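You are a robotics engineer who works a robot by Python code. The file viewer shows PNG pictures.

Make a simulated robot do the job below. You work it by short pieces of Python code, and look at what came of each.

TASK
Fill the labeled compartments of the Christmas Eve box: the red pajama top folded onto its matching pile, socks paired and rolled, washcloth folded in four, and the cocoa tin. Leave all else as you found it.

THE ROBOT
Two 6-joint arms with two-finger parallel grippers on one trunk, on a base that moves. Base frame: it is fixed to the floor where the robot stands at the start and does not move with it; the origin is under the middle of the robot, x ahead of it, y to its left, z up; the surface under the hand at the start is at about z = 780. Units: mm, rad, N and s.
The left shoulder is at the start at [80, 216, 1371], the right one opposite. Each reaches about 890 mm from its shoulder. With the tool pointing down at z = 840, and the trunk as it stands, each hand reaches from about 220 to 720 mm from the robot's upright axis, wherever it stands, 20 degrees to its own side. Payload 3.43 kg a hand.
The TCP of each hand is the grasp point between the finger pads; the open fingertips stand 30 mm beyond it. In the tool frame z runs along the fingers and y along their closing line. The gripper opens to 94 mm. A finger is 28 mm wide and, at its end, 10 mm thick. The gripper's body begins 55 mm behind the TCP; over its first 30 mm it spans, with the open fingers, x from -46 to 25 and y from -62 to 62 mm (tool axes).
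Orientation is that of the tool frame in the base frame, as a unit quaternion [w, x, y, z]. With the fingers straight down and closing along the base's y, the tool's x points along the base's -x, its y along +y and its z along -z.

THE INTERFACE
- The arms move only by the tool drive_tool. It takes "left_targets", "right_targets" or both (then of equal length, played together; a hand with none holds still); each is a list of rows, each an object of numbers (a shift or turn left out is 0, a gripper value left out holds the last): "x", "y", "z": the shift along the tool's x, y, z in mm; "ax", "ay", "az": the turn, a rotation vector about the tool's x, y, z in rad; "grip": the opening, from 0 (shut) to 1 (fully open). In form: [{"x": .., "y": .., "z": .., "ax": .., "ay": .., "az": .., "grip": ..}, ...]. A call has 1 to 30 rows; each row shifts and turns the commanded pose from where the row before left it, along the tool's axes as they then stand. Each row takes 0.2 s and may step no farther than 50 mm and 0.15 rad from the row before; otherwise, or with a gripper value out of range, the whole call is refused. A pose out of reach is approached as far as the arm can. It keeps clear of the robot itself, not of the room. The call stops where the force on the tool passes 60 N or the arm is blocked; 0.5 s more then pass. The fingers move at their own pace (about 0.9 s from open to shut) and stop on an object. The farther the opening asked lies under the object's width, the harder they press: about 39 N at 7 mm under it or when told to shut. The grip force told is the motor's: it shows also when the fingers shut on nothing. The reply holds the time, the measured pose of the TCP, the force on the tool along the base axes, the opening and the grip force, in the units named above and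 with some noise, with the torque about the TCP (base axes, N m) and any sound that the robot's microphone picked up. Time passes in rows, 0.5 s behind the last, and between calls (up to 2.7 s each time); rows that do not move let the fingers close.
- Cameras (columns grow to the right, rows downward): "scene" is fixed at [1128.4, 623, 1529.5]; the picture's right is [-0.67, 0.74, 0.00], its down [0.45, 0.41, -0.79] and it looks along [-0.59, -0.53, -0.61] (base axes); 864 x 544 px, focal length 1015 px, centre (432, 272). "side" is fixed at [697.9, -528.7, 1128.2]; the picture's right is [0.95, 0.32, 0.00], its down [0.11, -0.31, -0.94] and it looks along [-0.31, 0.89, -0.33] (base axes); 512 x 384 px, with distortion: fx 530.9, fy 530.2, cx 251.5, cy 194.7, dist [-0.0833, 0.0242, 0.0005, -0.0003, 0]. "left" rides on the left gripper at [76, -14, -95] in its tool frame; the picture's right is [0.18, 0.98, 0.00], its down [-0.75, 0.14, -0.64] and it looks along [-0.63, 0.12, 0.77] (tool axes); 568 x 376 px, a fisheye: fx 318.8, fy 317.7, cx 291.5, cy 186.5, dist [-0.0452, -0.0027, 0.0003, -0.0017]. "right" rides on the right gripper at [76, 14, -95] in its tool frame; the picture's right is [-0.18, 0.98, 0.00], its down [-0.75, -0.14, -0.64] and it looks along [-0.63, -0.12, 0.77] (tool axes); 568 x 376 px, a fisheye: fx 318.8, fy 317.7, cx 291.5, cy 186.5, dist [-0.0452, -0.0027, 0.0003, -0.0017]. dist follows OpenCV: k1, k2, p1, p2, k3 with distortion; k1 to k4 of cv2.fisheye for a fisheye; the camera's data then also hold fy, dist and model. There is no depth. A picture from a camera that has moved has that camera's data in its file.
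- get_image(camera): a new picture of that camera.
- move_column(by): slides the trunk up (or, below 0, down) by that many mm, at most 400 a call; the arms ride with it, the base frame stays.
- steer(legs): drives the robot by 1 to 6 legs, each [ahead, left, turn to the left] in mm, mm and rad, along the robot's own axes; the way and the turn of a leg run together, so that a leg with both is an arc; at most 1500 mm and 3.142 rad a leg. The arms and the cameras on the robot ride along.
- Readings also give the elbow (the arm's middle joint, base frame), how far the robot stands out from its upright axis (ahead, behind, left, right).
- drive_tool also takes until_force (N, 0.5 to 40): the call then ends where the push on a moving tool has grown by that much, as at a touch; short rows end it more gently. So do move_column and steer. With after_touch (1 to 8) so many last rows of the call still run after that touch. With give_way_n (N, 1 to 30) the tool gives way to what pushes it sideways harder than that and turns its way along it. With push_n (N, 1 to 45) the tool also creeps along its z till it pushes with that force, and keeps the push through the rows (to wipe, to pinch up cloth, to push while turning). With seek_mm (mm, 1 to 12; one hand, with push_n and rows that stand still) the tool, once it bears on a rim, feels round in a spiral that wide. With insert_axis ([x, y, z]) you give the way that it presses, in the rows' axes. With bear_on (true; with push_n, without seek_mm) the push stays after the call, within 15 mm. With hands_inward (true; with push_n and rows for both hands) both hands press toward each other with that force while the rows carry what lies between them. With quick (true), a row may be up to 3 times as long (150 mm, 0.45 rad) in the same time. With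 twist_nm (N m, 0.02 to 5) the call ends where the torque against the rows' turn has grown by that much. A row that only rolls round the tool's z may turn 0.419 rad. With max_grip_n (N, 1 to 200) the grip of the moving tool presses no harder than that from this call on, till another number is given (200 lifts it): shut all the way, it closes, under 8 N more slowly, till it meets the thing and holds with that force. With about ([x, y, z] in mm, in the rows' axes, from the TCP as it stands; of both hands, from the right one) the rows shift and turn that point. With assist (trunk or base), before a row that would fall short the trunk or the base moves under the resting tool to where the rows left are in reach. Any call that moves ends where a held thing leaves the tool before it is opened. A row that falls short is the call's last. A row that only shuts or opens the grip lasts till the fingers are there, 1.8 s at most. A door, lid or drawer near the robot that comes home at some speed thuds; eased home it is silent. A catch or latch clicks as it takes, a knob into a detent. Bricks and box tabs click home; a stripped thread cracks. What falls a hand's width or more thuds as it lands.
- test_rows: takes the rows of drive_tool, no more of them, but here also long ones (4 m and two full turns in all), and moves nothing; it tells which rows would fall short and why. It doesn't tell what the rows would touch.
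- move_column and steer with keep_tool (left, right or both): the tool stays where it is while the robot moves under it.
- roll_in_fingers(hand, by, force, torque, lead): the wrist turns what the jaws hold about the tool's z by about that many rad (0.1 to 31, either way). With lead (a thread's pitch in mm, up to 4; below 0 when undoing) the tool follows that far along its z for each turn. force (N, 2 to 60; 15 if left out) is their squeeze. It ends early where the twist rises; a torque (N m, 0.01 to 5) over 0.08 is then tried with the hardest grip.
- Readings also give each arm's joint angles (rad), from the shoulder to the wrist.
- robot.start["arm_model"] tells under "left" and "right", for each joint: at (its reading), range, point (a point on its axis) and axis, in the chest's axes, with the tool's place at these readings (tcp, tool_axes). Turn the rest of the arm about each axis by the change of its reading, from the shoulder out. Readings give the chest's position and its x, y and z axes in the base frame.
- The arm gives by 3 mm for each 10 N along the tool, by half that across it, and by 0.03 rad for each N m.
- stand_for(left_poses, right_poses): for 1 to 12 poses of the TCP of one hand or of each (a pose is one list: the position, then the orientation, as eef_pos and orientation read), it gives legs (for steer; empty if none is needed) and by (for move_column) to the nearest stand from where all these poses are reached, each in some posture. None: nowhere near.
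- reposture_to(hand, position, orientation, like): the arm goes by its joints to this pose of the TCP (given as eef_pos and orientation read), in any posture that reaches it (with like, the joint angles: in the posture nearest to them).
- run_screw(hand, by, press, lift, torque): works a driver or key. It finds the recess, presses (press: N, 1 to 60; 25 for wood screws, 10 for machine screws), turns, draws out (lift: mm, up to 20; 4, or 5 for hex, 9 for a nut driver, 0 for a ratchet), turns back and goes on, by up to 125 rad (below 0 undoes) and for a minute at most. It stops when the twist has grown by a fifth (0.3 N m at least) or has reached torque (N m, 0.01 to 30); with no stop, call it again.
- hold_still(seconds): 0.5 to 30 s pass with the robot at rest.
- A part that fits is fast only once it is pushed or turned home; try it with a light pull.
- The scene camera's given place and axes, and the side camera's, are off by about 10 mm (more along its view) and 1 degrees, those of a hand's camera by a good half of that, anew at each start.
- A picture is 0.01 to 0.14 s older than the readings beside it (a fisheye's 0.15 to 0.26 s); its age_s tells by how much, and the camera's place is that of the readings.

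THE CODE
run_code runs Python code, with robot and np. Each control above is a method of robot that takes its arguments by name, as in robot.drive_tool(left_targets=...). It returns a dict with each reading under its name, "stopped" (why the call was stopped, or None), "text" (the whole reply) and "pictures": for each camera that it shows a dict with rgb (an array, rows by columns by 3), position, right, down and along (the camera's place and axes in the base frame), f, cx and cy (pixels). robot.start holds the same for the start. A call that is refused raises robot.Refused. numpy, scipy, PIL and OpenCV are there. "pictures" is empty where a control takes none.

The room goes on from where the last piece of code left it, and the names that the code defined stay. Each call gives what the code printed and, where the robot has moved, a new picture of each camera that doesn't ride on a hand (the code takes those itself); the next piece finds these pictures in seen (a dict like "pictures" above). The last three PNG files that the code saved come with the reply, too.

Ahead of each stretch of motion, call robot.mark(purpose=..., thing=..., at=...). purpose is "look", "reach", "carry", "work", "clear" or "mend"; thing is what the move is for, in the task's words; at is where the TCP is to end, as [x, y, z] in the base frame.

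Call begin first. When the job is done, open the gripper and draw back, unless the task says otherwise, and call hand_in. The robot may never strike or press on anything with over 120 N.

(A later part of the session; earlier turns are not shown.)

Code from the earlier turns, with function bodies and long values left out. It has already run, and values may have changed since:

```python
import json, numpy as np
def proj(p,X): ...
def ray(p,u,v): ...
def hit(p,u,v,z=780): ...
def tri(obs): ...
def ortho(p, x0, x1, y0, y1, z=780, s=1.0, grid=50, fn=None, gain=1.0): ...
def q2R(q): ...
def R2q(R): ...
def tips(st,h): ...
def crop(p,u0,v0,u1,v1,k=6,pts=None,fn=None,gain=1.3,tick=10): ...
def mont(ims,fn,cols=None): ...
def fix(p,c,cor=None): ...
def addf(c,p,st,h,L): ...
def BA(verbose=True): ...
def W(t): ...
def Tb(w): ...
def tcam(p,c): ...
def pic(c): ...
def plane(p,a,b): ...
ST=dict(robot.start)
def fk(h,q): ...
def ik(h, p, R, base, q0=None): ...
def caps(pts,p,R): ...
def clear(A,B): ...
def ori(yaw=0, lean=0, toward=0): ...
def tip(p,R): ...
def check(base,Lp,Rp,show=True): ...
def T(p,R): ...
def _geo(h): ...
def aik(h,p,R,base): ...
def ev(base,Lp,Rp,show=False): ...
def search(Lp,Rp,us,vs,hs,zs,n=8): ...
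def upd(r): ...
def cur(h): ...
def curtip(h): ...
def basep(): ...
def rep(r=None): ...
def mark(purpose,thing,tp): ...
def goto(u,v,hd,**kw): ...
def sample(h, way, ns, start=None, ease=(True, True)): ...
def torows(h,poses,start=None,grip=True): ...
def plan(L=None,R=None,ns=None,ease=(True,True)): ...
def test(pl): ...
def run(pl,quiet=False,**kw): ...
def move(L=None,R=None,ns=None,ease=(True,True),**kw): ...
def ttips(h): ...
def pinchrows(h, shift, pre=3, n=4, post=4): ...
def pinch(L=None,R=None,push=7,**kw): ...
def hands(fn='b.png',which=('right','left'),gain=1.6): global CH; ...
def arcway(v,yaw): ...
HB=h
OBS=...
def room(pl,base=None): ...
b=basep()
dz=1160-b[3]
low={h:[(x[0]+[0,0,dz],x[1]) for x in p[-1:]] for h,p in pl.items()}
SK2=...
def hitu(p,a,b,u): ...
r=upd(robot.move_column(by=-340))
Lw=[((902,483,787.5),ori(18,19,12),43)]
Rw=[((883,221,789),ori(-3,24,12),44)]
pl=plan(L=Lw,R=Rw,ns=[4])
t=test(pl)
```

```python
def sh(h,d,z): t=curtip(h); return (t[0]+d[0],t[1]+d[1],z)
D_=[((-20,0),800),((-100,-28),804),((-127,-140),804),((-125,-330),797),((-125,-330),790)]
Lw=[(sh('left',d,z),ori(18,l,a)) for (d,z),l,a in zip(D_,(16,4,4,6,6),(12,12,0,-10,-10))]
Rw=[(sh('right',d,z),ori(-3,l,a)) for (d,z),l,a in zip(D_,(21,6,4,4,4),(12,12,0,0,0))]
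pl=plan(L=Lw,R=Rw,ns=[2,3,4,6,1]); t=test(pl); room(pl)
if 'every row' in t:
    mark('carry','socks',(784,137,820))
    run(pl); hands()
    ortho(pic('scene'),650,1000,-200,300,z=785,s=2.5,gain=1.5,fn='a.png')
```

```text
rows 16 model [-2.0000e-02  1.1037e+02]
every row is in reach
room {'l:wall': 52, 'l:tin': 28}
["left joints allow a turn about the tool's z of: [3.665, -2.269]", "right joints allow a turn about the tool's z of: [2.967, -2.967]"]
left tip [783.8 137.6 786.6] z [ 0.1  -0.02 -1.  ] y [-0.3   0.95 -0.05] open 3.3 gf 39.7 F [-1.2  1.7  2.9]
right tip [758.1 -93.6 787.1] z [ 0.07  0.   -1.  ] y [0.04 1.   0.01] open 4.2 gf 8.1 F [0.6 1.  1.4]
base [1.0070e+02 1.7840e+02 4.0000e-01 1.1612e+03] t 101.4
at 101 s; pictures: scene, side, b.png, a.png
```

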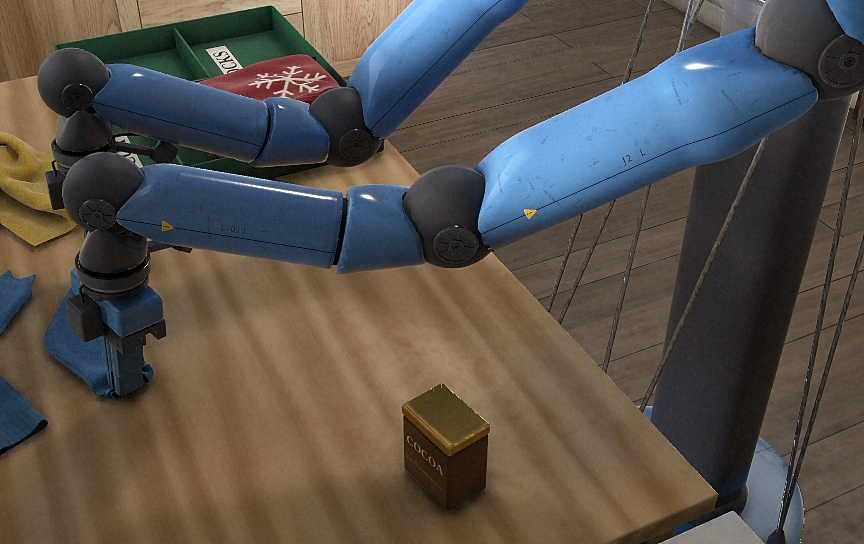

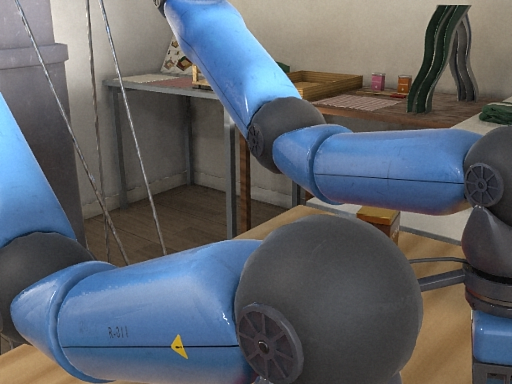

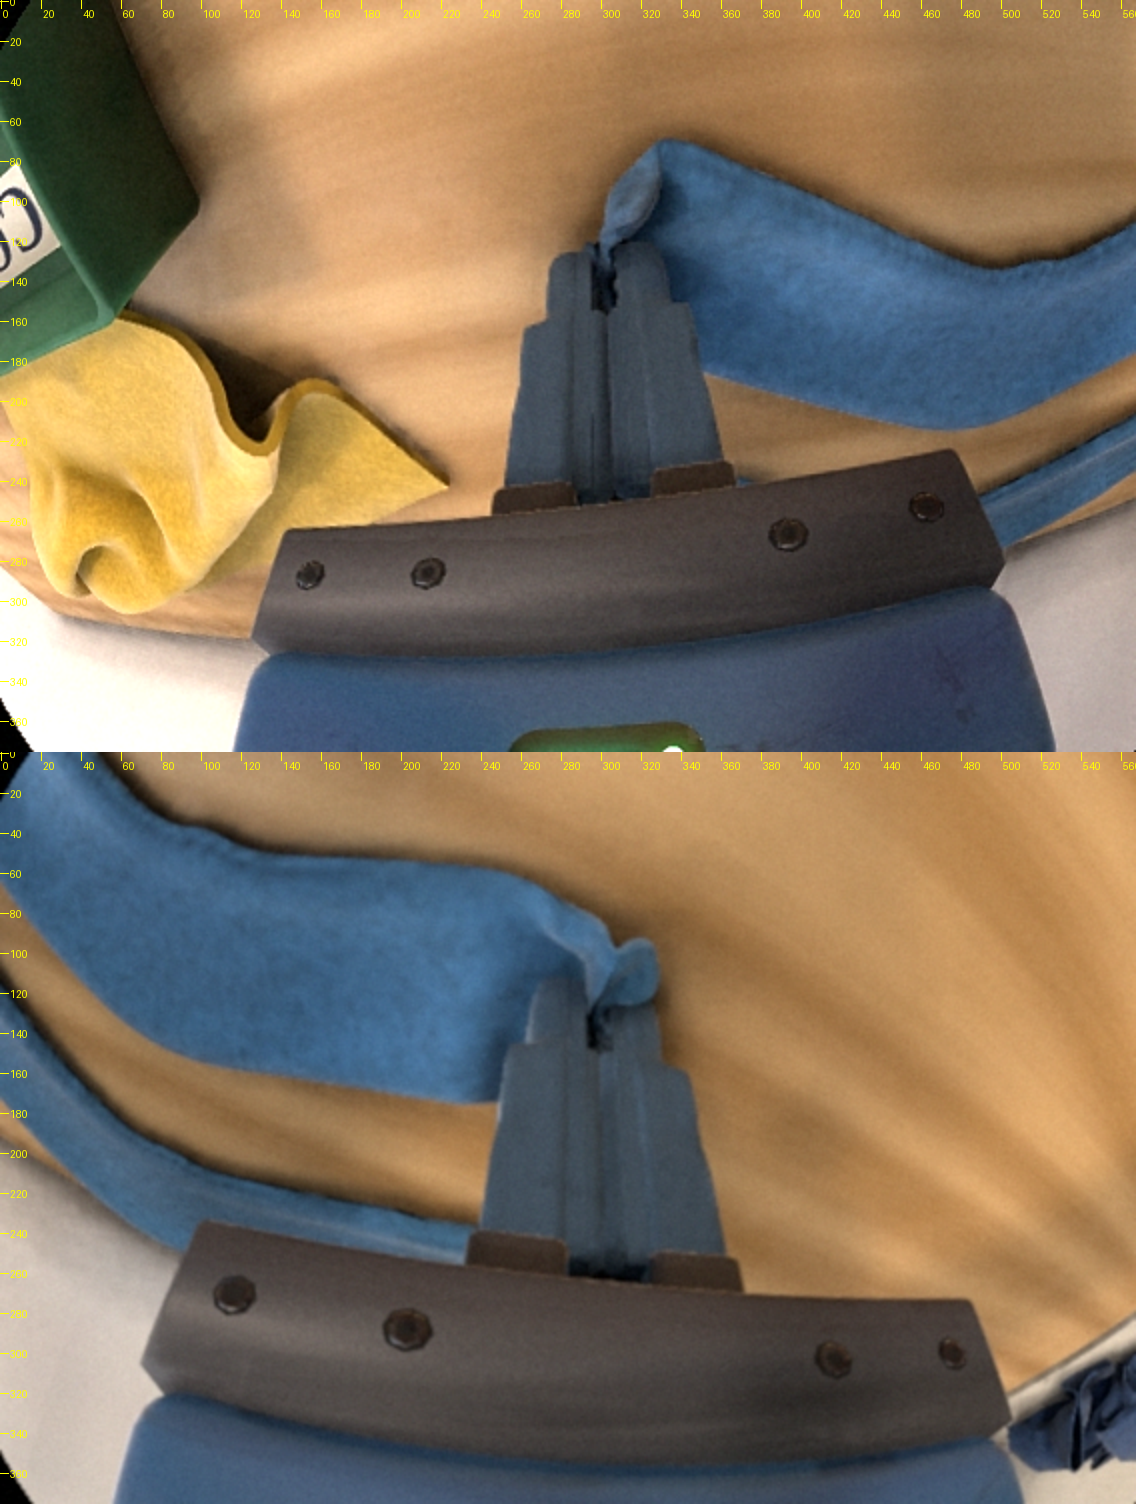

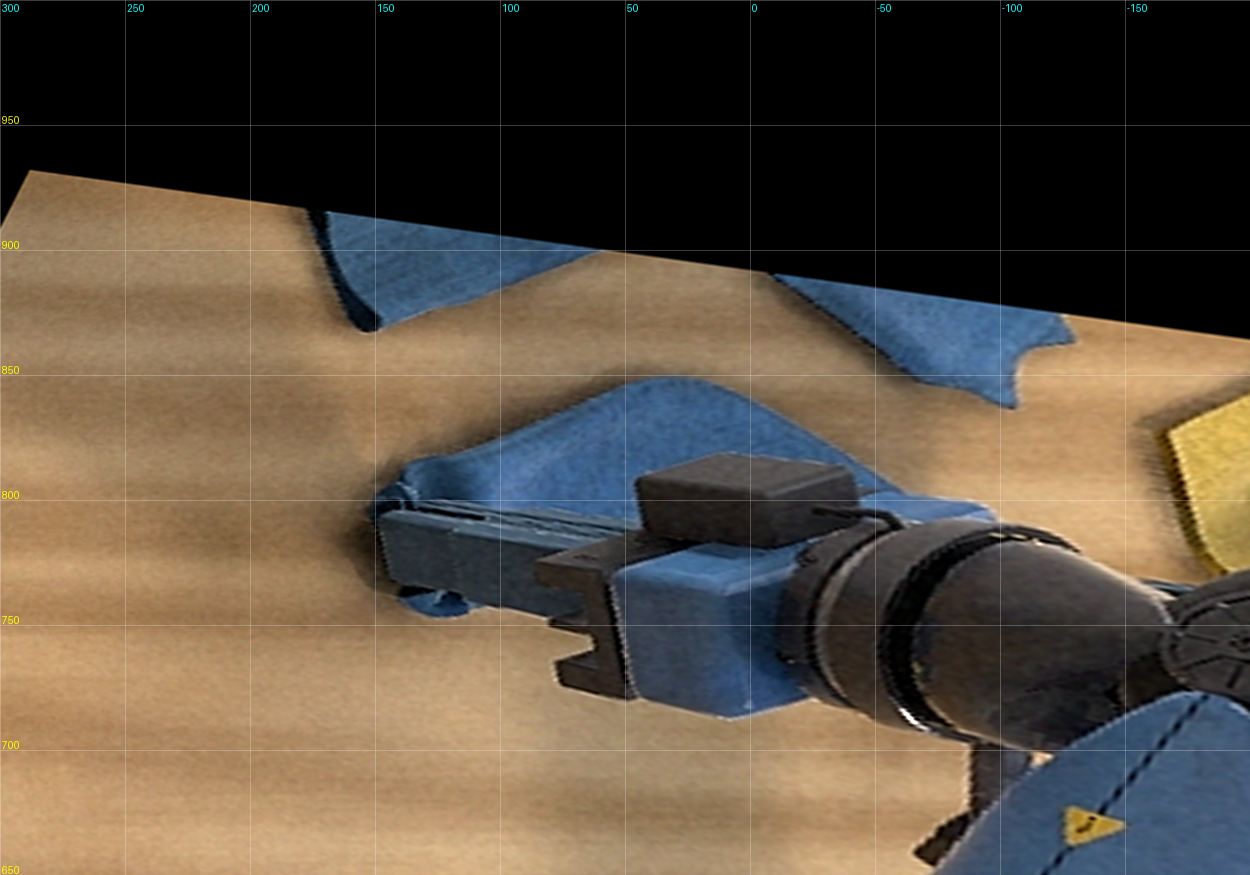

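```python
Lw=[((780,150,789),ori(18,6,-10),42),((780,156,815),ori(17,8,-10),42),((880,156,820),ori(8,25,-8),42),((903,153,803),ori(6,28,-7),42)]
Rw=[((758,-107,789),ori(-3,4,0),44),((758,-112,815),ori(-3,4,0),44),((862,-110,818),ori(-3,11,10),44),((879,-108,803),ori(-3,13,12),44)]
pl=plan(L=Lw,R=Rw,ns=[3,2,4,2]); t=test(pl); room(pl)
if 'every row' in t:
    mark('reach','socks',(890,155,830))
    run(pl); hands()
    mont([ortho(CH['left'],720,1000,-200,250,z=785,s=2.5,gain=1.5),ortho(CH['right'],720,1000,-200,250,z=785,s=2.5,gain=1.5)],'a.png',1)
```

```text
rows 11 model [-3.0000e-02  1.1871e+02]
right hand would fall short: row 5 (row 5: joint 5 at its end (1 is at the shoulder); short by 8.0 mm and 0.0 rad; another posture of the arm reaches the last pose; with assist the robot looks for a place from which the rows are in reach)
room {'r:sidecam': 59, 'r:sill': 38}
at 101 s; pictures: scene, side
```

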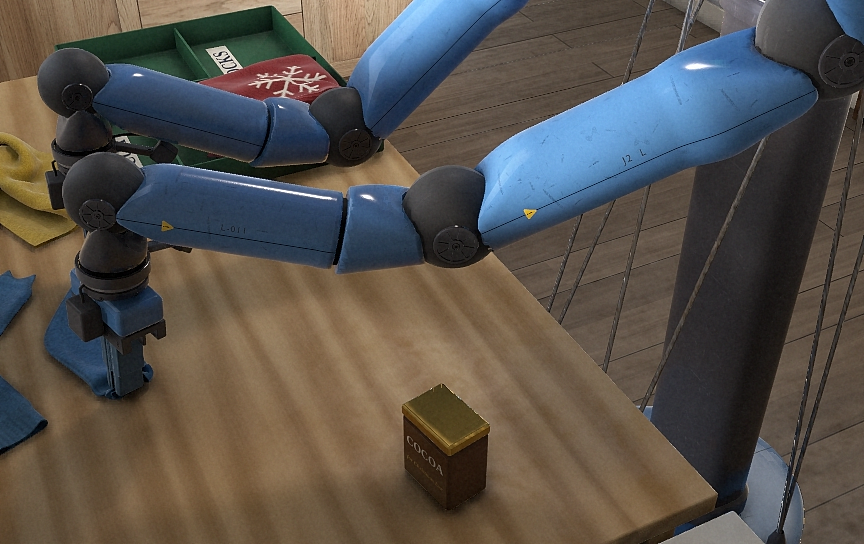

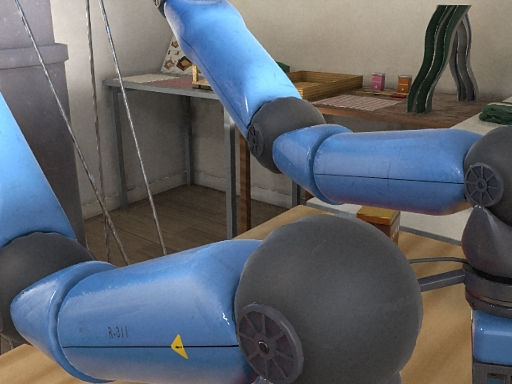

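```python
Rw=[((758,-107,789),ori(-3,5,0),44),((764,-112,815),ori(-3,12,0),44),((862,-110,818),ori(-3,14,10),44),((879,-108,803),ori(-3,14,12),44)]
pl=plan(L=Lw,R=Rw,ns=[3,2,4,2]); t=test(pl); room(pl)
if 'every row' in t:
    mark('reach','socks',(890,155,830))
    run(pl); hands()
    mont([ortho(CH['left'],720,1000,-200,250,z=785,s=2.5,gain=1.5),ortho(CH['right'],720,1000,-200,250,z=785,s=2.5,gain=1.5)],'a.png',1)
```

```text
rows 11 model [3.0000e-02 1.1881e+02]
every row is in reach
room {'r:sidecam': 58, 'r:sill': 40}
["left joints allow a turn about the tool's z of: [3.491, -2.443]", "right joints allow a turn about the tool's z of: [2.967, -2.793]"]
left tip [903.5 153.5 801.4] z [ 0.47 -0.05 -0.88] y [-0.08  0.99 -0.1 ] open 42.1 gf 0.0 F [-0.3  1.3 -0.5]
right tip [ 880.2 -108.9  803. ] z [ 0.24  0.05 -0.97] y [0.05 1.   0.06] open 44.2 gf 0.1 F [-1.1  0.   1.9]
base [1.0060e+02 1.7830e+02 4.0000e-01 1.1612e+03] t 104.0
at 104 s; pictures: scene, side, b.png, a.png
```

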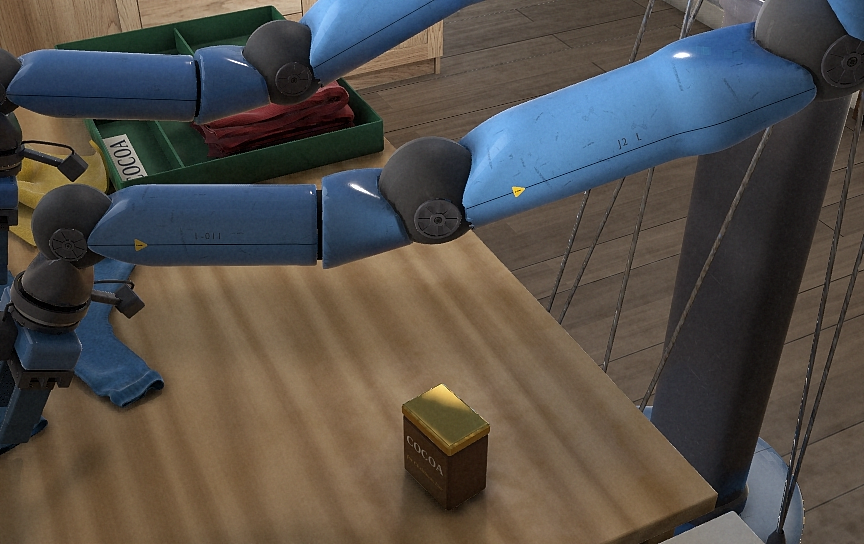

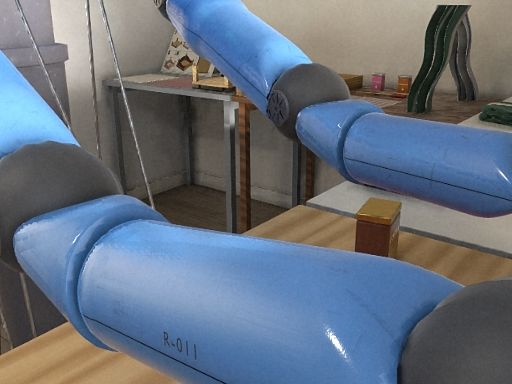

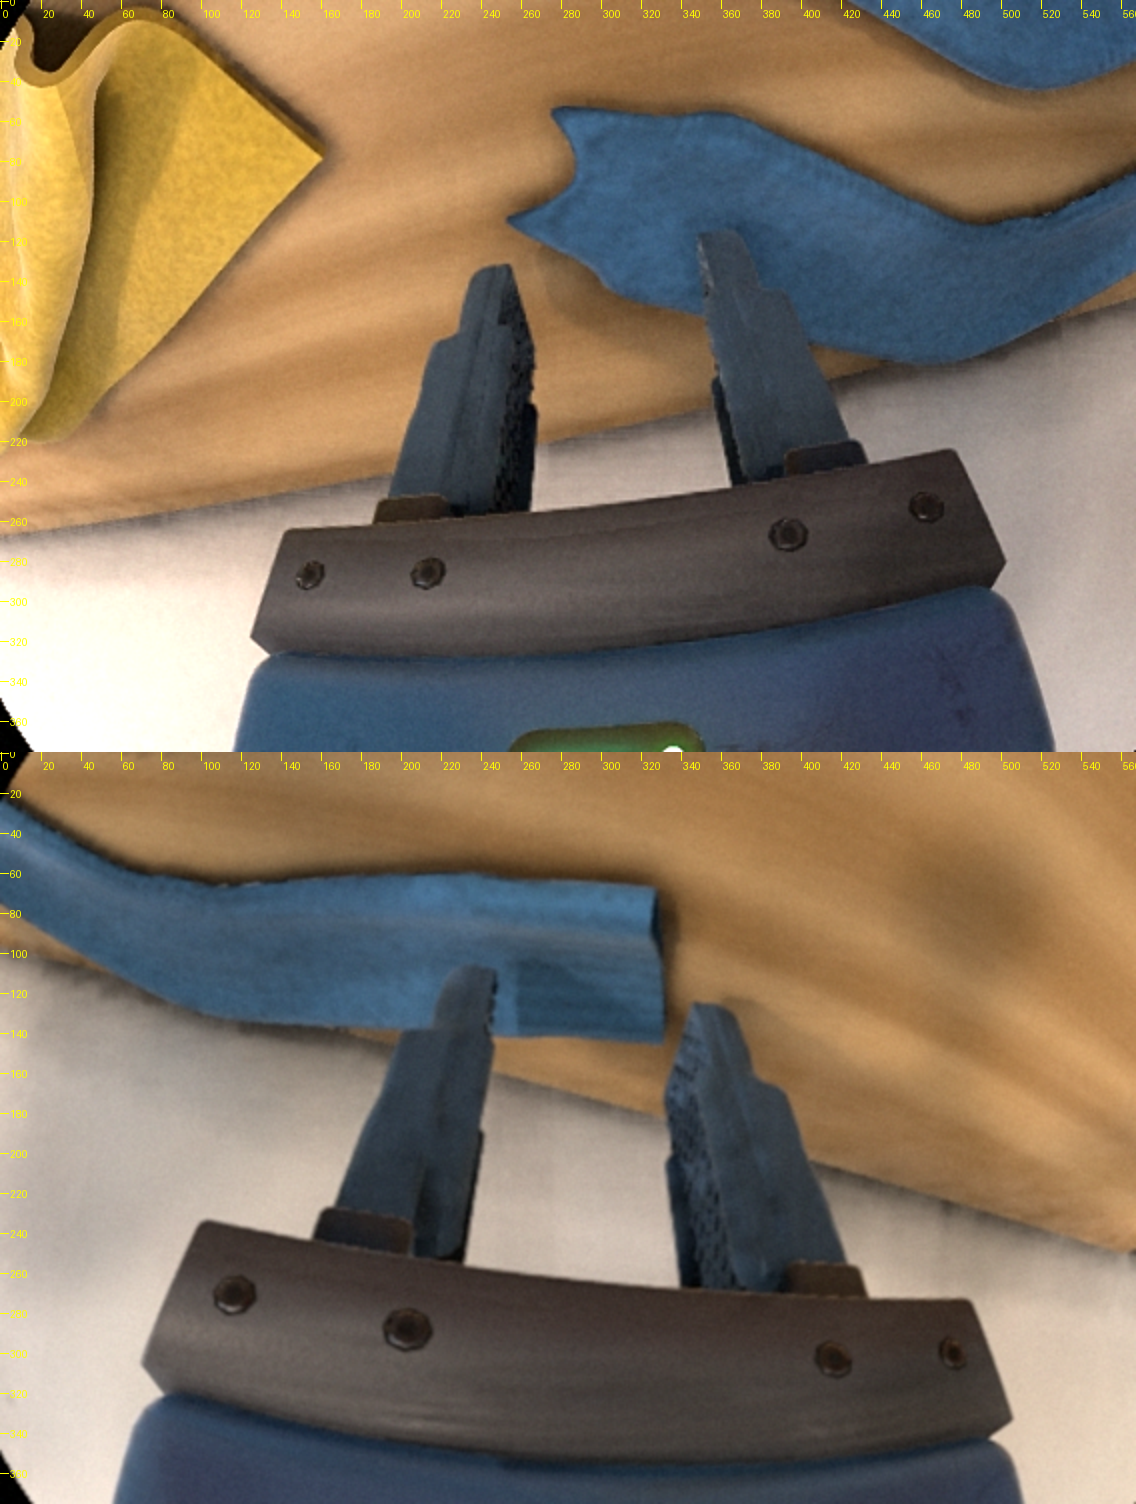

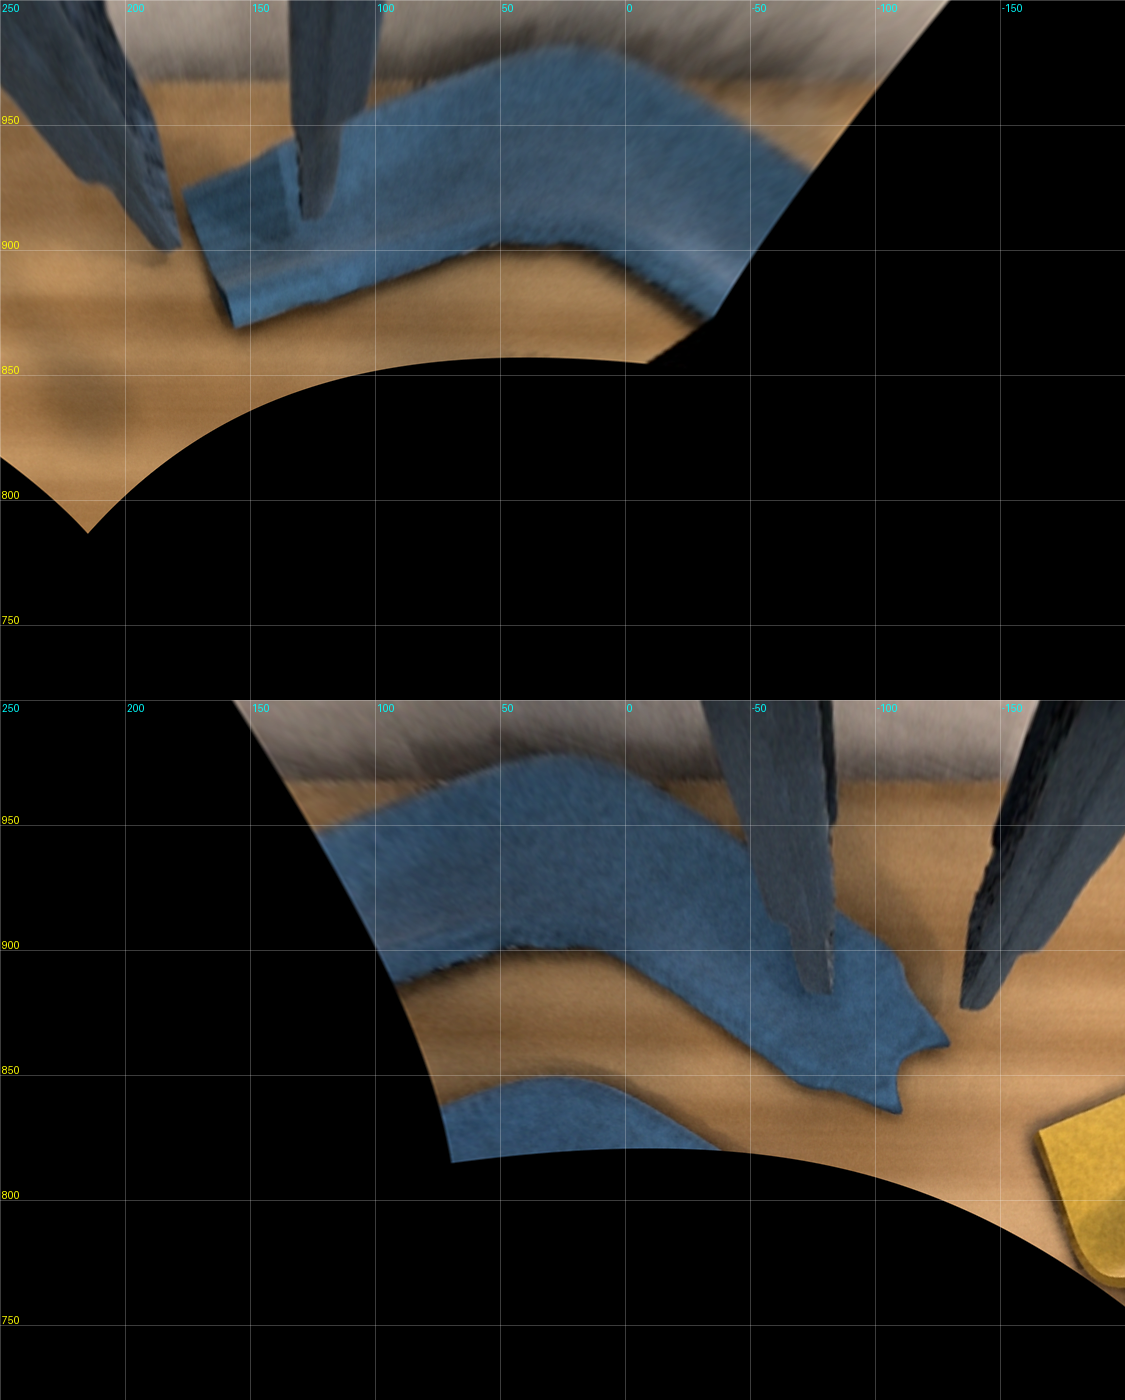

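```python
mark('work','socks',(892,139,815))
move(L=[((903,152,790),ori(6,28,-7))],R=[((877,-109,786.5),ori(-3,14,12))],ns=[2])
pinch(L=(1.5,-15,-1.5),R=(0,16,-1),pre=3,push=6); hands()
s=pic('scene'); print(hit(s,115,405,784),hit(s,164,385,784))
```

```text
["left joints allow a turn about the tool's z of: [3.491, -2.443]", "right joints allow a turn about the tool's z of: [2.967, -2.793]"]
left tip [901.8 151.7 789.9] z [ 0.46 -0.06 -0.88] y [-0.08  0.99 -0.11] open 42.1 gf 0.1 F [-0.6  1.1 -0.4]
right tip [ 876.3 -108.9  786.2] z [ 0.24  0.05 -0.97] y [0.04 1.   0.06] open 44.2 gf 0.1 F [1.2 0.9 3.6]
base [1.0070e+02 1.7830e+02 4.0000e-01 1.1612e+03] t 104.9
['left hand out of reach, approached as far as the arm can: row 7 (row 7: the arm is stretched; short by 3.0 mm and 0.0 rad)', "left joints allow a turn about the tool's z of: [0.0, 0.0]", "right joints allow a turn about the tool's z of: [2.967, -2.967]"]
left tip [904.7 138.4 788.1] z [ 0.47 -0.06 -0.88] y [-0.08  0.99 -0.11] open 3.4 gf 7.2 F [0.3 1.8 6. ]
right tip [876.3 -92.6 784.9] z [ 0.24  0.05 -0.97] y [0.05 1.   0.06] open 3.1 gf 38.8 F [ 0.7 -0.6  5.2]
base [1.0070e+02 1.7830e+02 4.0000e-01 1.1612e+03] t 107.0
[800.67278945 158.79241591 784.        ] [747.94076119 152.35473914 784.        ]
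at 107 s; pictures: scene, side, b.png
```

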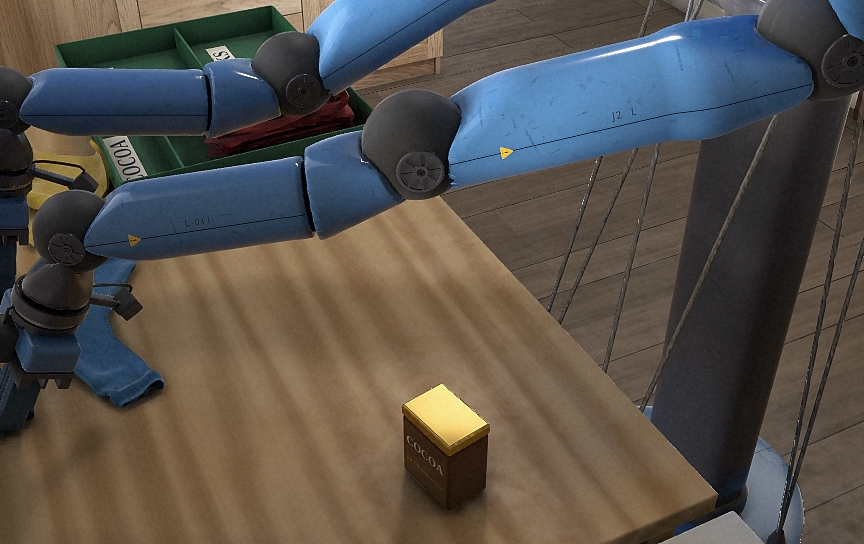

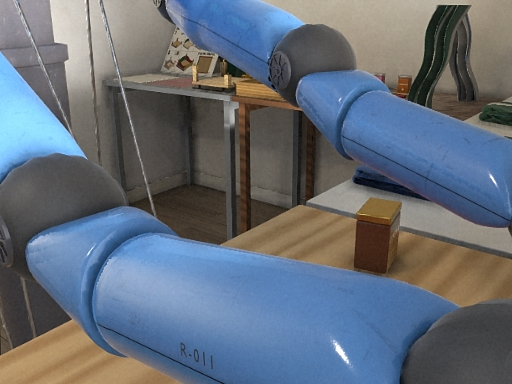

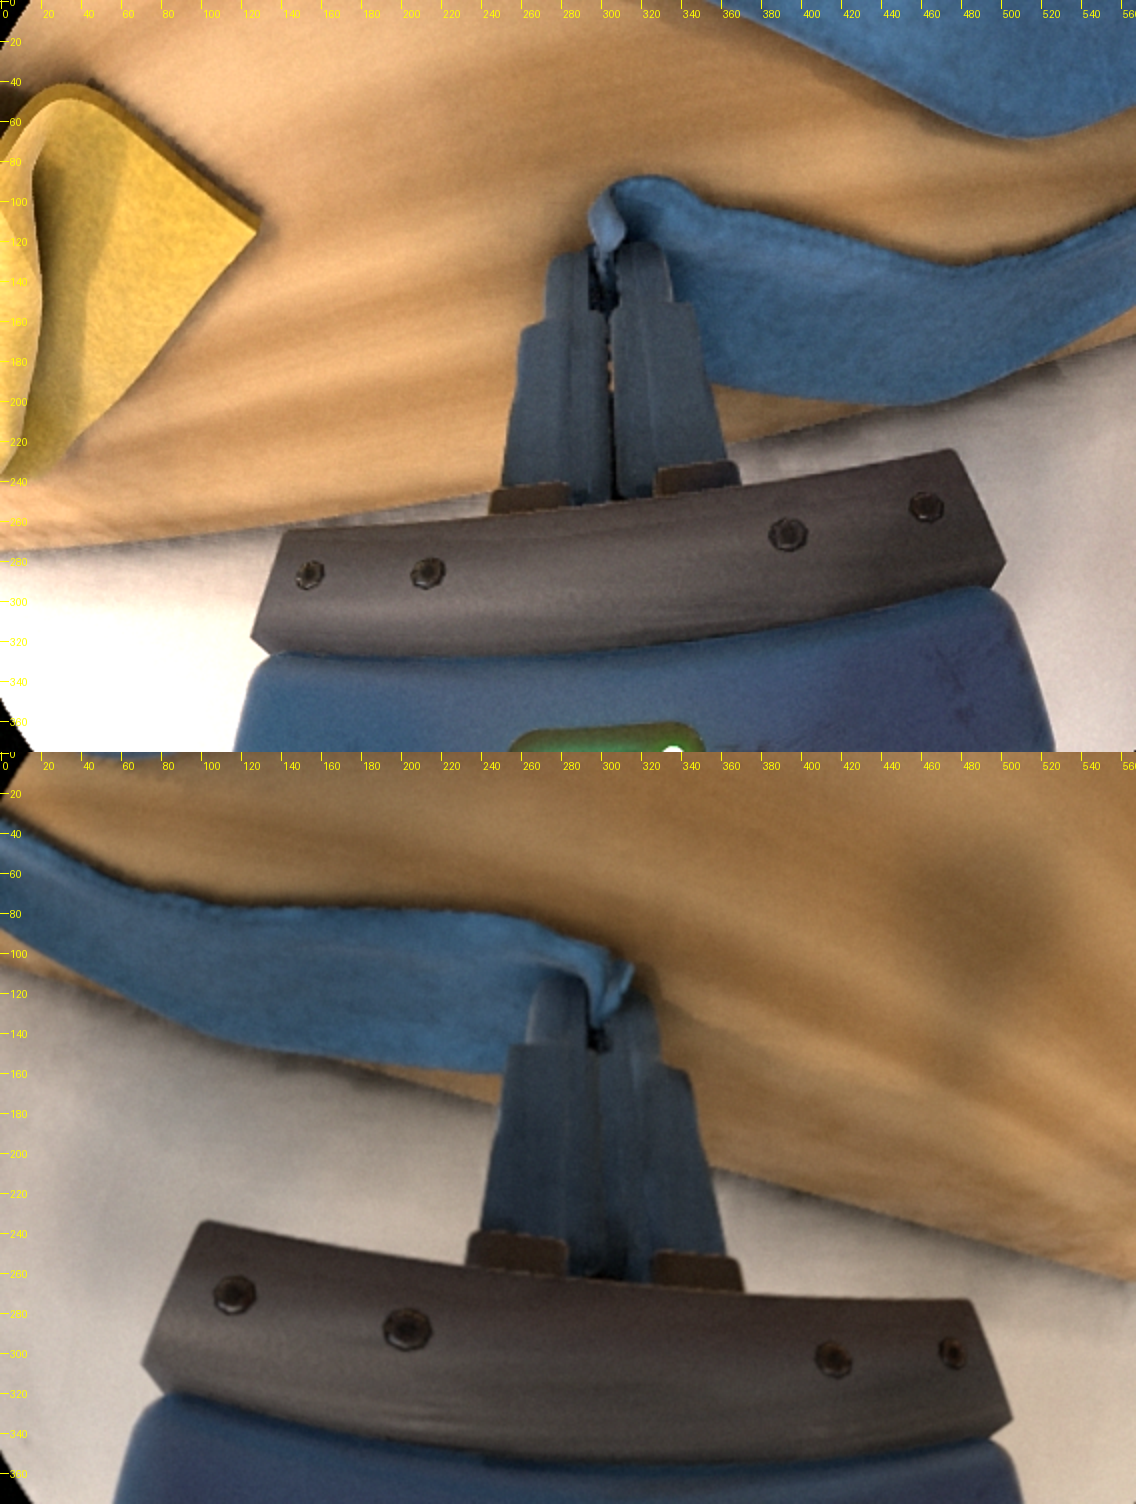

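```python
D_=[(-12,822),(-55,846),(-105,830),(-126,797)]
Lw=[(sh('left',(d,e),z),ori(6,l,-7)) for (d,z),l,e in zip(D_,(28,22,16,12),(2,4,3,0))]
Rw=[(sh('right',(d,-e),z),ori(-3,l,8)) for (d,z),l,e in zip(D_,(14,13,12,8),(2,4,3,0))]
pl=plan(L=Lw,R=Rw,ns=[3,3,3,3]); t=test(pl); room(pl)
if 'every row' in t:
    mark('carry','socks',(772,138,826))
    run(pl); hands()
    mont([ortho(CH['left'],680,900,-200,250,z=790,s=2.5,gain=1.5),ortho(CH['right'],680,900,-200,250,z=790,s=2.5,gain=1.5)],'a.png',1)
```

```text
rows 12 model [2.0000e-02 1.1071e+02]
left hand would fall short: row 2, 3, 4, 5, 6, 7, 8, 10, 12 (row 2: joint 3 at its end (1 is at the shoulder); short by 8.0 mm and 0.0 rad; another posture of the arm reaches the last pose; with assist the robot looks for a place from which the rows are in reach)
room {'r:sill': 44, 'r:table': 58}
at 107 s; pictures: scene, side
```

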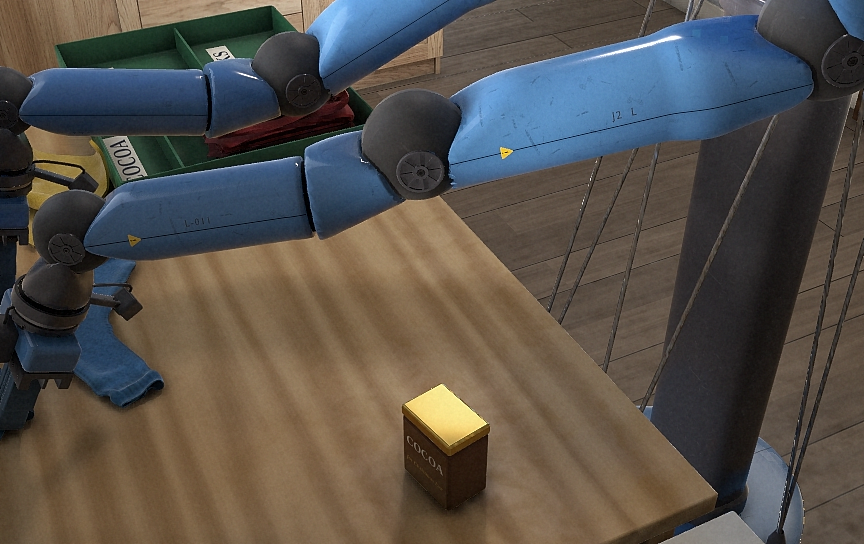

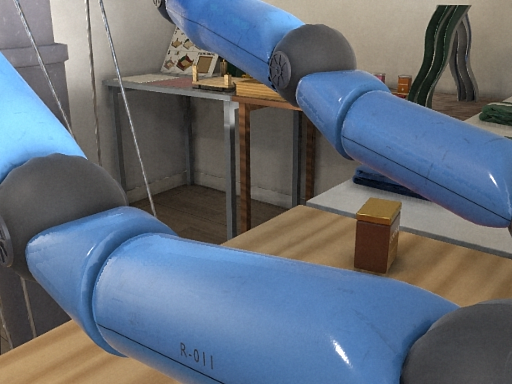

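```python
print(ST['left_joint angles'],ST['right_joint angles'])
p,R=cur('left')
for d in [(-3,0,3),(-8,0,8),(-15,0,15),(-30,0,25),(-40,5,28),(0,0,20),(0,0,45)]:
    rows=torows('left',[(p+np.array(d),R,0.)])
    print(d,robot.test_rows(left_targets=rows)['text'][:150])
```

```text
[-0.387, 1.215, 0.0, 0.237, -0.14, -0.977, 0.536] [0.119, 0.99, 0.0, 0.757, 0.075, -1.517, -0.051]
(-3, 0, 3) every row is in reach
(-8, 0, 8) left hand would fall short: row 1 (row 1: joint 3 at its end (1 is at the shoulder); short by 5.0 mm and 0.0 rad; another posture of the arm reaches t
(-15, 0, 15) left hand would fall short: row 1 (row 1: joint 3 at its end (1 is at the shoulder); short by 15.0 mm and 0.0 rad; another posture of the arm reaches 
(-30, 0, 25) left hand would fall short: row 1 (row 1: joint 3 at its end (1 is at the shoulder); short by 34.0 mm and 0.0 rad; another posture of the arm reaches 
(-40, 5, 28) left hand would fall short: row 1 (row 1: joint 3 at its end (1 is at the shoulder); short by 44.0 mm and 0.0 rad; another posture of the arm reaches 
(0, 0, 20) every row is in reach
(0, 0, 45) left hand would fall short: row 1 (row 1: joint 3 at its end (1 is at the shoulder); short by 19.0 mm and 0.0 rad; another posture of the arm reaches
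at 107 s; pictures: scene, side
```

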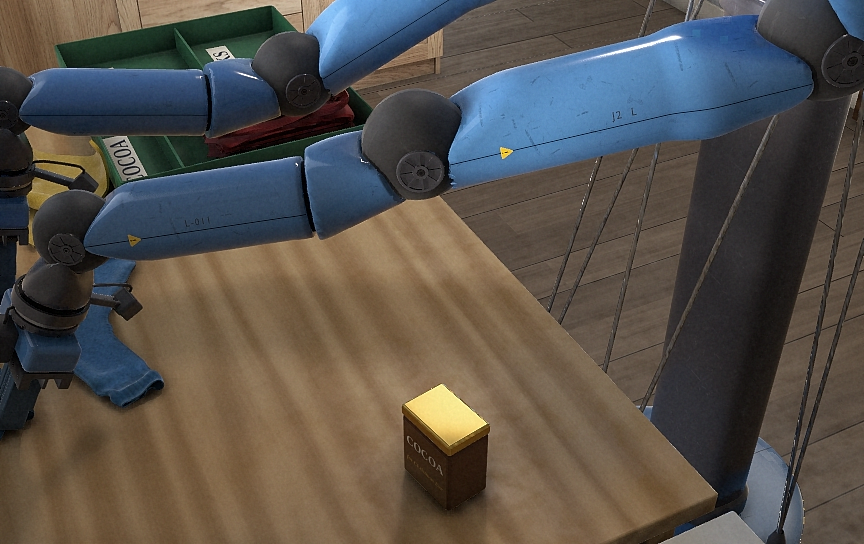

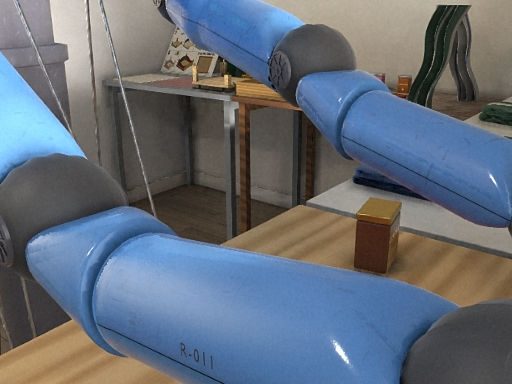

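```python
ok=[]
for d0,l0 in [((0,0,8),28),((2,0,6),28),((0,0,12),27),((-4,0,10),26),((-3,0,14),27),((0,0,15),28),((-6,0,6),26.5),((-1,2,4),28),((-6,0,16),26),((0,0,8),31),((-20,0,20),30)]:
    t0=curtip('left')
    Lw2=[(t0+np.array(d0),ori(6,l0,-7))]+Lw; Rw2=[(curtip('right')+[0,0,d0[2]],ori(-3,14,8))]+Rw
    pl2=plan(L=Lw2,R=Rw2,ns=[1,2,3,3,3])
    t=robot.test_rows(left_targets=torows('left',pl2['left']))['text']; print(d0,l0,t[:110])
    if 'every row' in t: ok.append(pl2)
```

```text
(0, 0, 8) 28 every row is in reach
(2, 0, 6) 28 left hand would fall short: row 1 (row 1: the arm is stretched; short by 7.0 mm and 0.0 rad; another posture o
(0, 0, 12) 27 left hand would fall short: row 1 (row 1: the arm is stretched; short by 12.0 mm and 0.017 rad; another postur
(-4, 0, 10) 26 every row is in reach
(-3, 0, 14) 27 every row is in reach
(0, 0, 15) 28 every row is in reach
(-6, 0, 6) 26.5 every row is in reach
(-1, 2, 4) 28 every row is in reach
(-6, 0, 16) 26 every row is in reach
(0, 0, 8) 31 left hand would fall short: row 1, 3, 4, 5, 6, 7, 8 (row 1: joint 3 at its end (1 is at the shoulder); short b
(-20, 0, 20) 30 left hand would fall short: row 1, 3 (row 1: joint 3 at its end (1 is at the shoulder); short by 24.0 mm and 0
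at 107 s; pictures: scene, side
```

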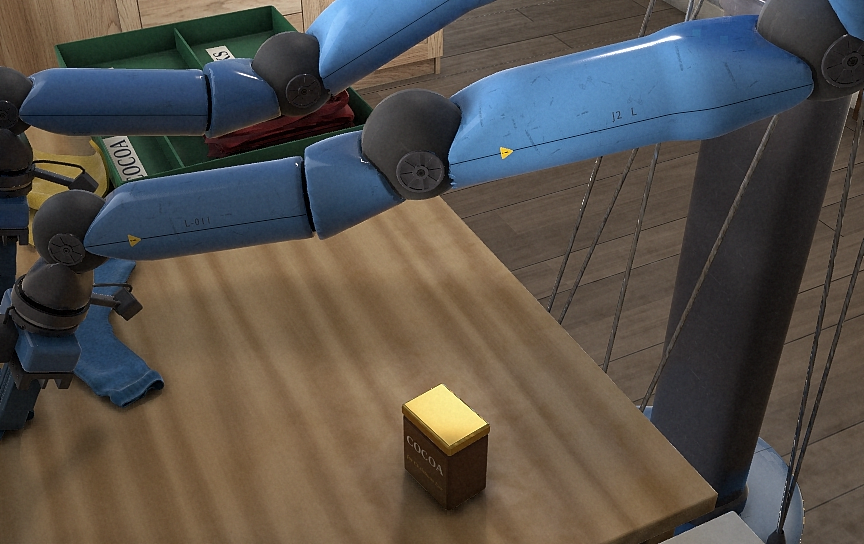

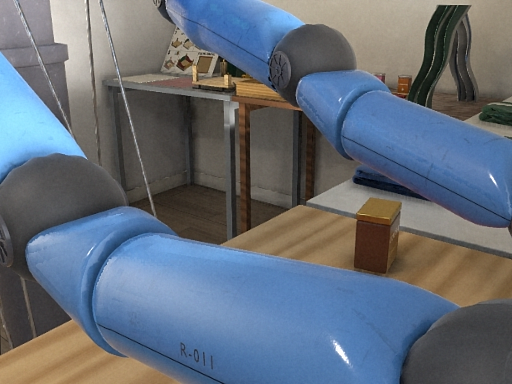

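```python
pl=ok[0]
mark('carry','socks',(772,138,826))
run({h:p[:3] for h,p in pl.items()}); print(ST['left_joint angles'])
if ST['left_joint angles'][3]>0.3:
    run({h:p[3:] for h,p in pl.items()}); hands()
    mont([ortho(CH['left'],680,900,-200,250,z=790,s=2.5,gain=1.5),ortho(CH['right'],680,900,-200,250,z=790,s=2.5,gain=1.5)],'a.png',1)
```

```text
["left joints allow a turn about the tool's z of: [3.491, -2.443]", "right joints allow a turn about the tool's z of: [2.967, -2.967]"]
left tip [894.  140.7 817.9] z [ 0.46 -0.06 -0.88] y [-0.08  0.99 -0.11] open 3.3 gf 6.2 F [-0.5  0.9 -0.5]
right tip [864.9 -94.8 819.1] z [ 0.24  0.04 -0.97] y [0.05 1.   0.05] open 3.0 gf 39.0 F [-0.8 -0.3  1.8]
base [1.0060e+02 1.7830e+02 4.0000e-01 1.1611e+03] t 108.3
[-0.391, 1.054, 0.0, 0.67, -0.126, -1.255, 0.501]
["left joints allow a turn about the tool's z of: [3.491, -2.443]", "right joints allow a turn about the tool's z of: [2.967, -2.967]"]
left tip [778.4 139.1 798.1] z [ 0.2  -0.02 -0.98] y [-0.09  0.99 -0.04] open 3.3 gf 6.4 F [0.2 1.1 0.6]
right tip [749.8 -92.4 797.3] z [ 0.14  0.01 -0.99] y [0.05 1.   0.02] open 3.0 gf 38.7 F [-0.4 -1.   2.5]
base [1.0060e+02 1.7830e+02 4.0000e-01 1.1611e+03] t 110.6
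at 111 s; pictures: scene, side, b.png, a.png
```

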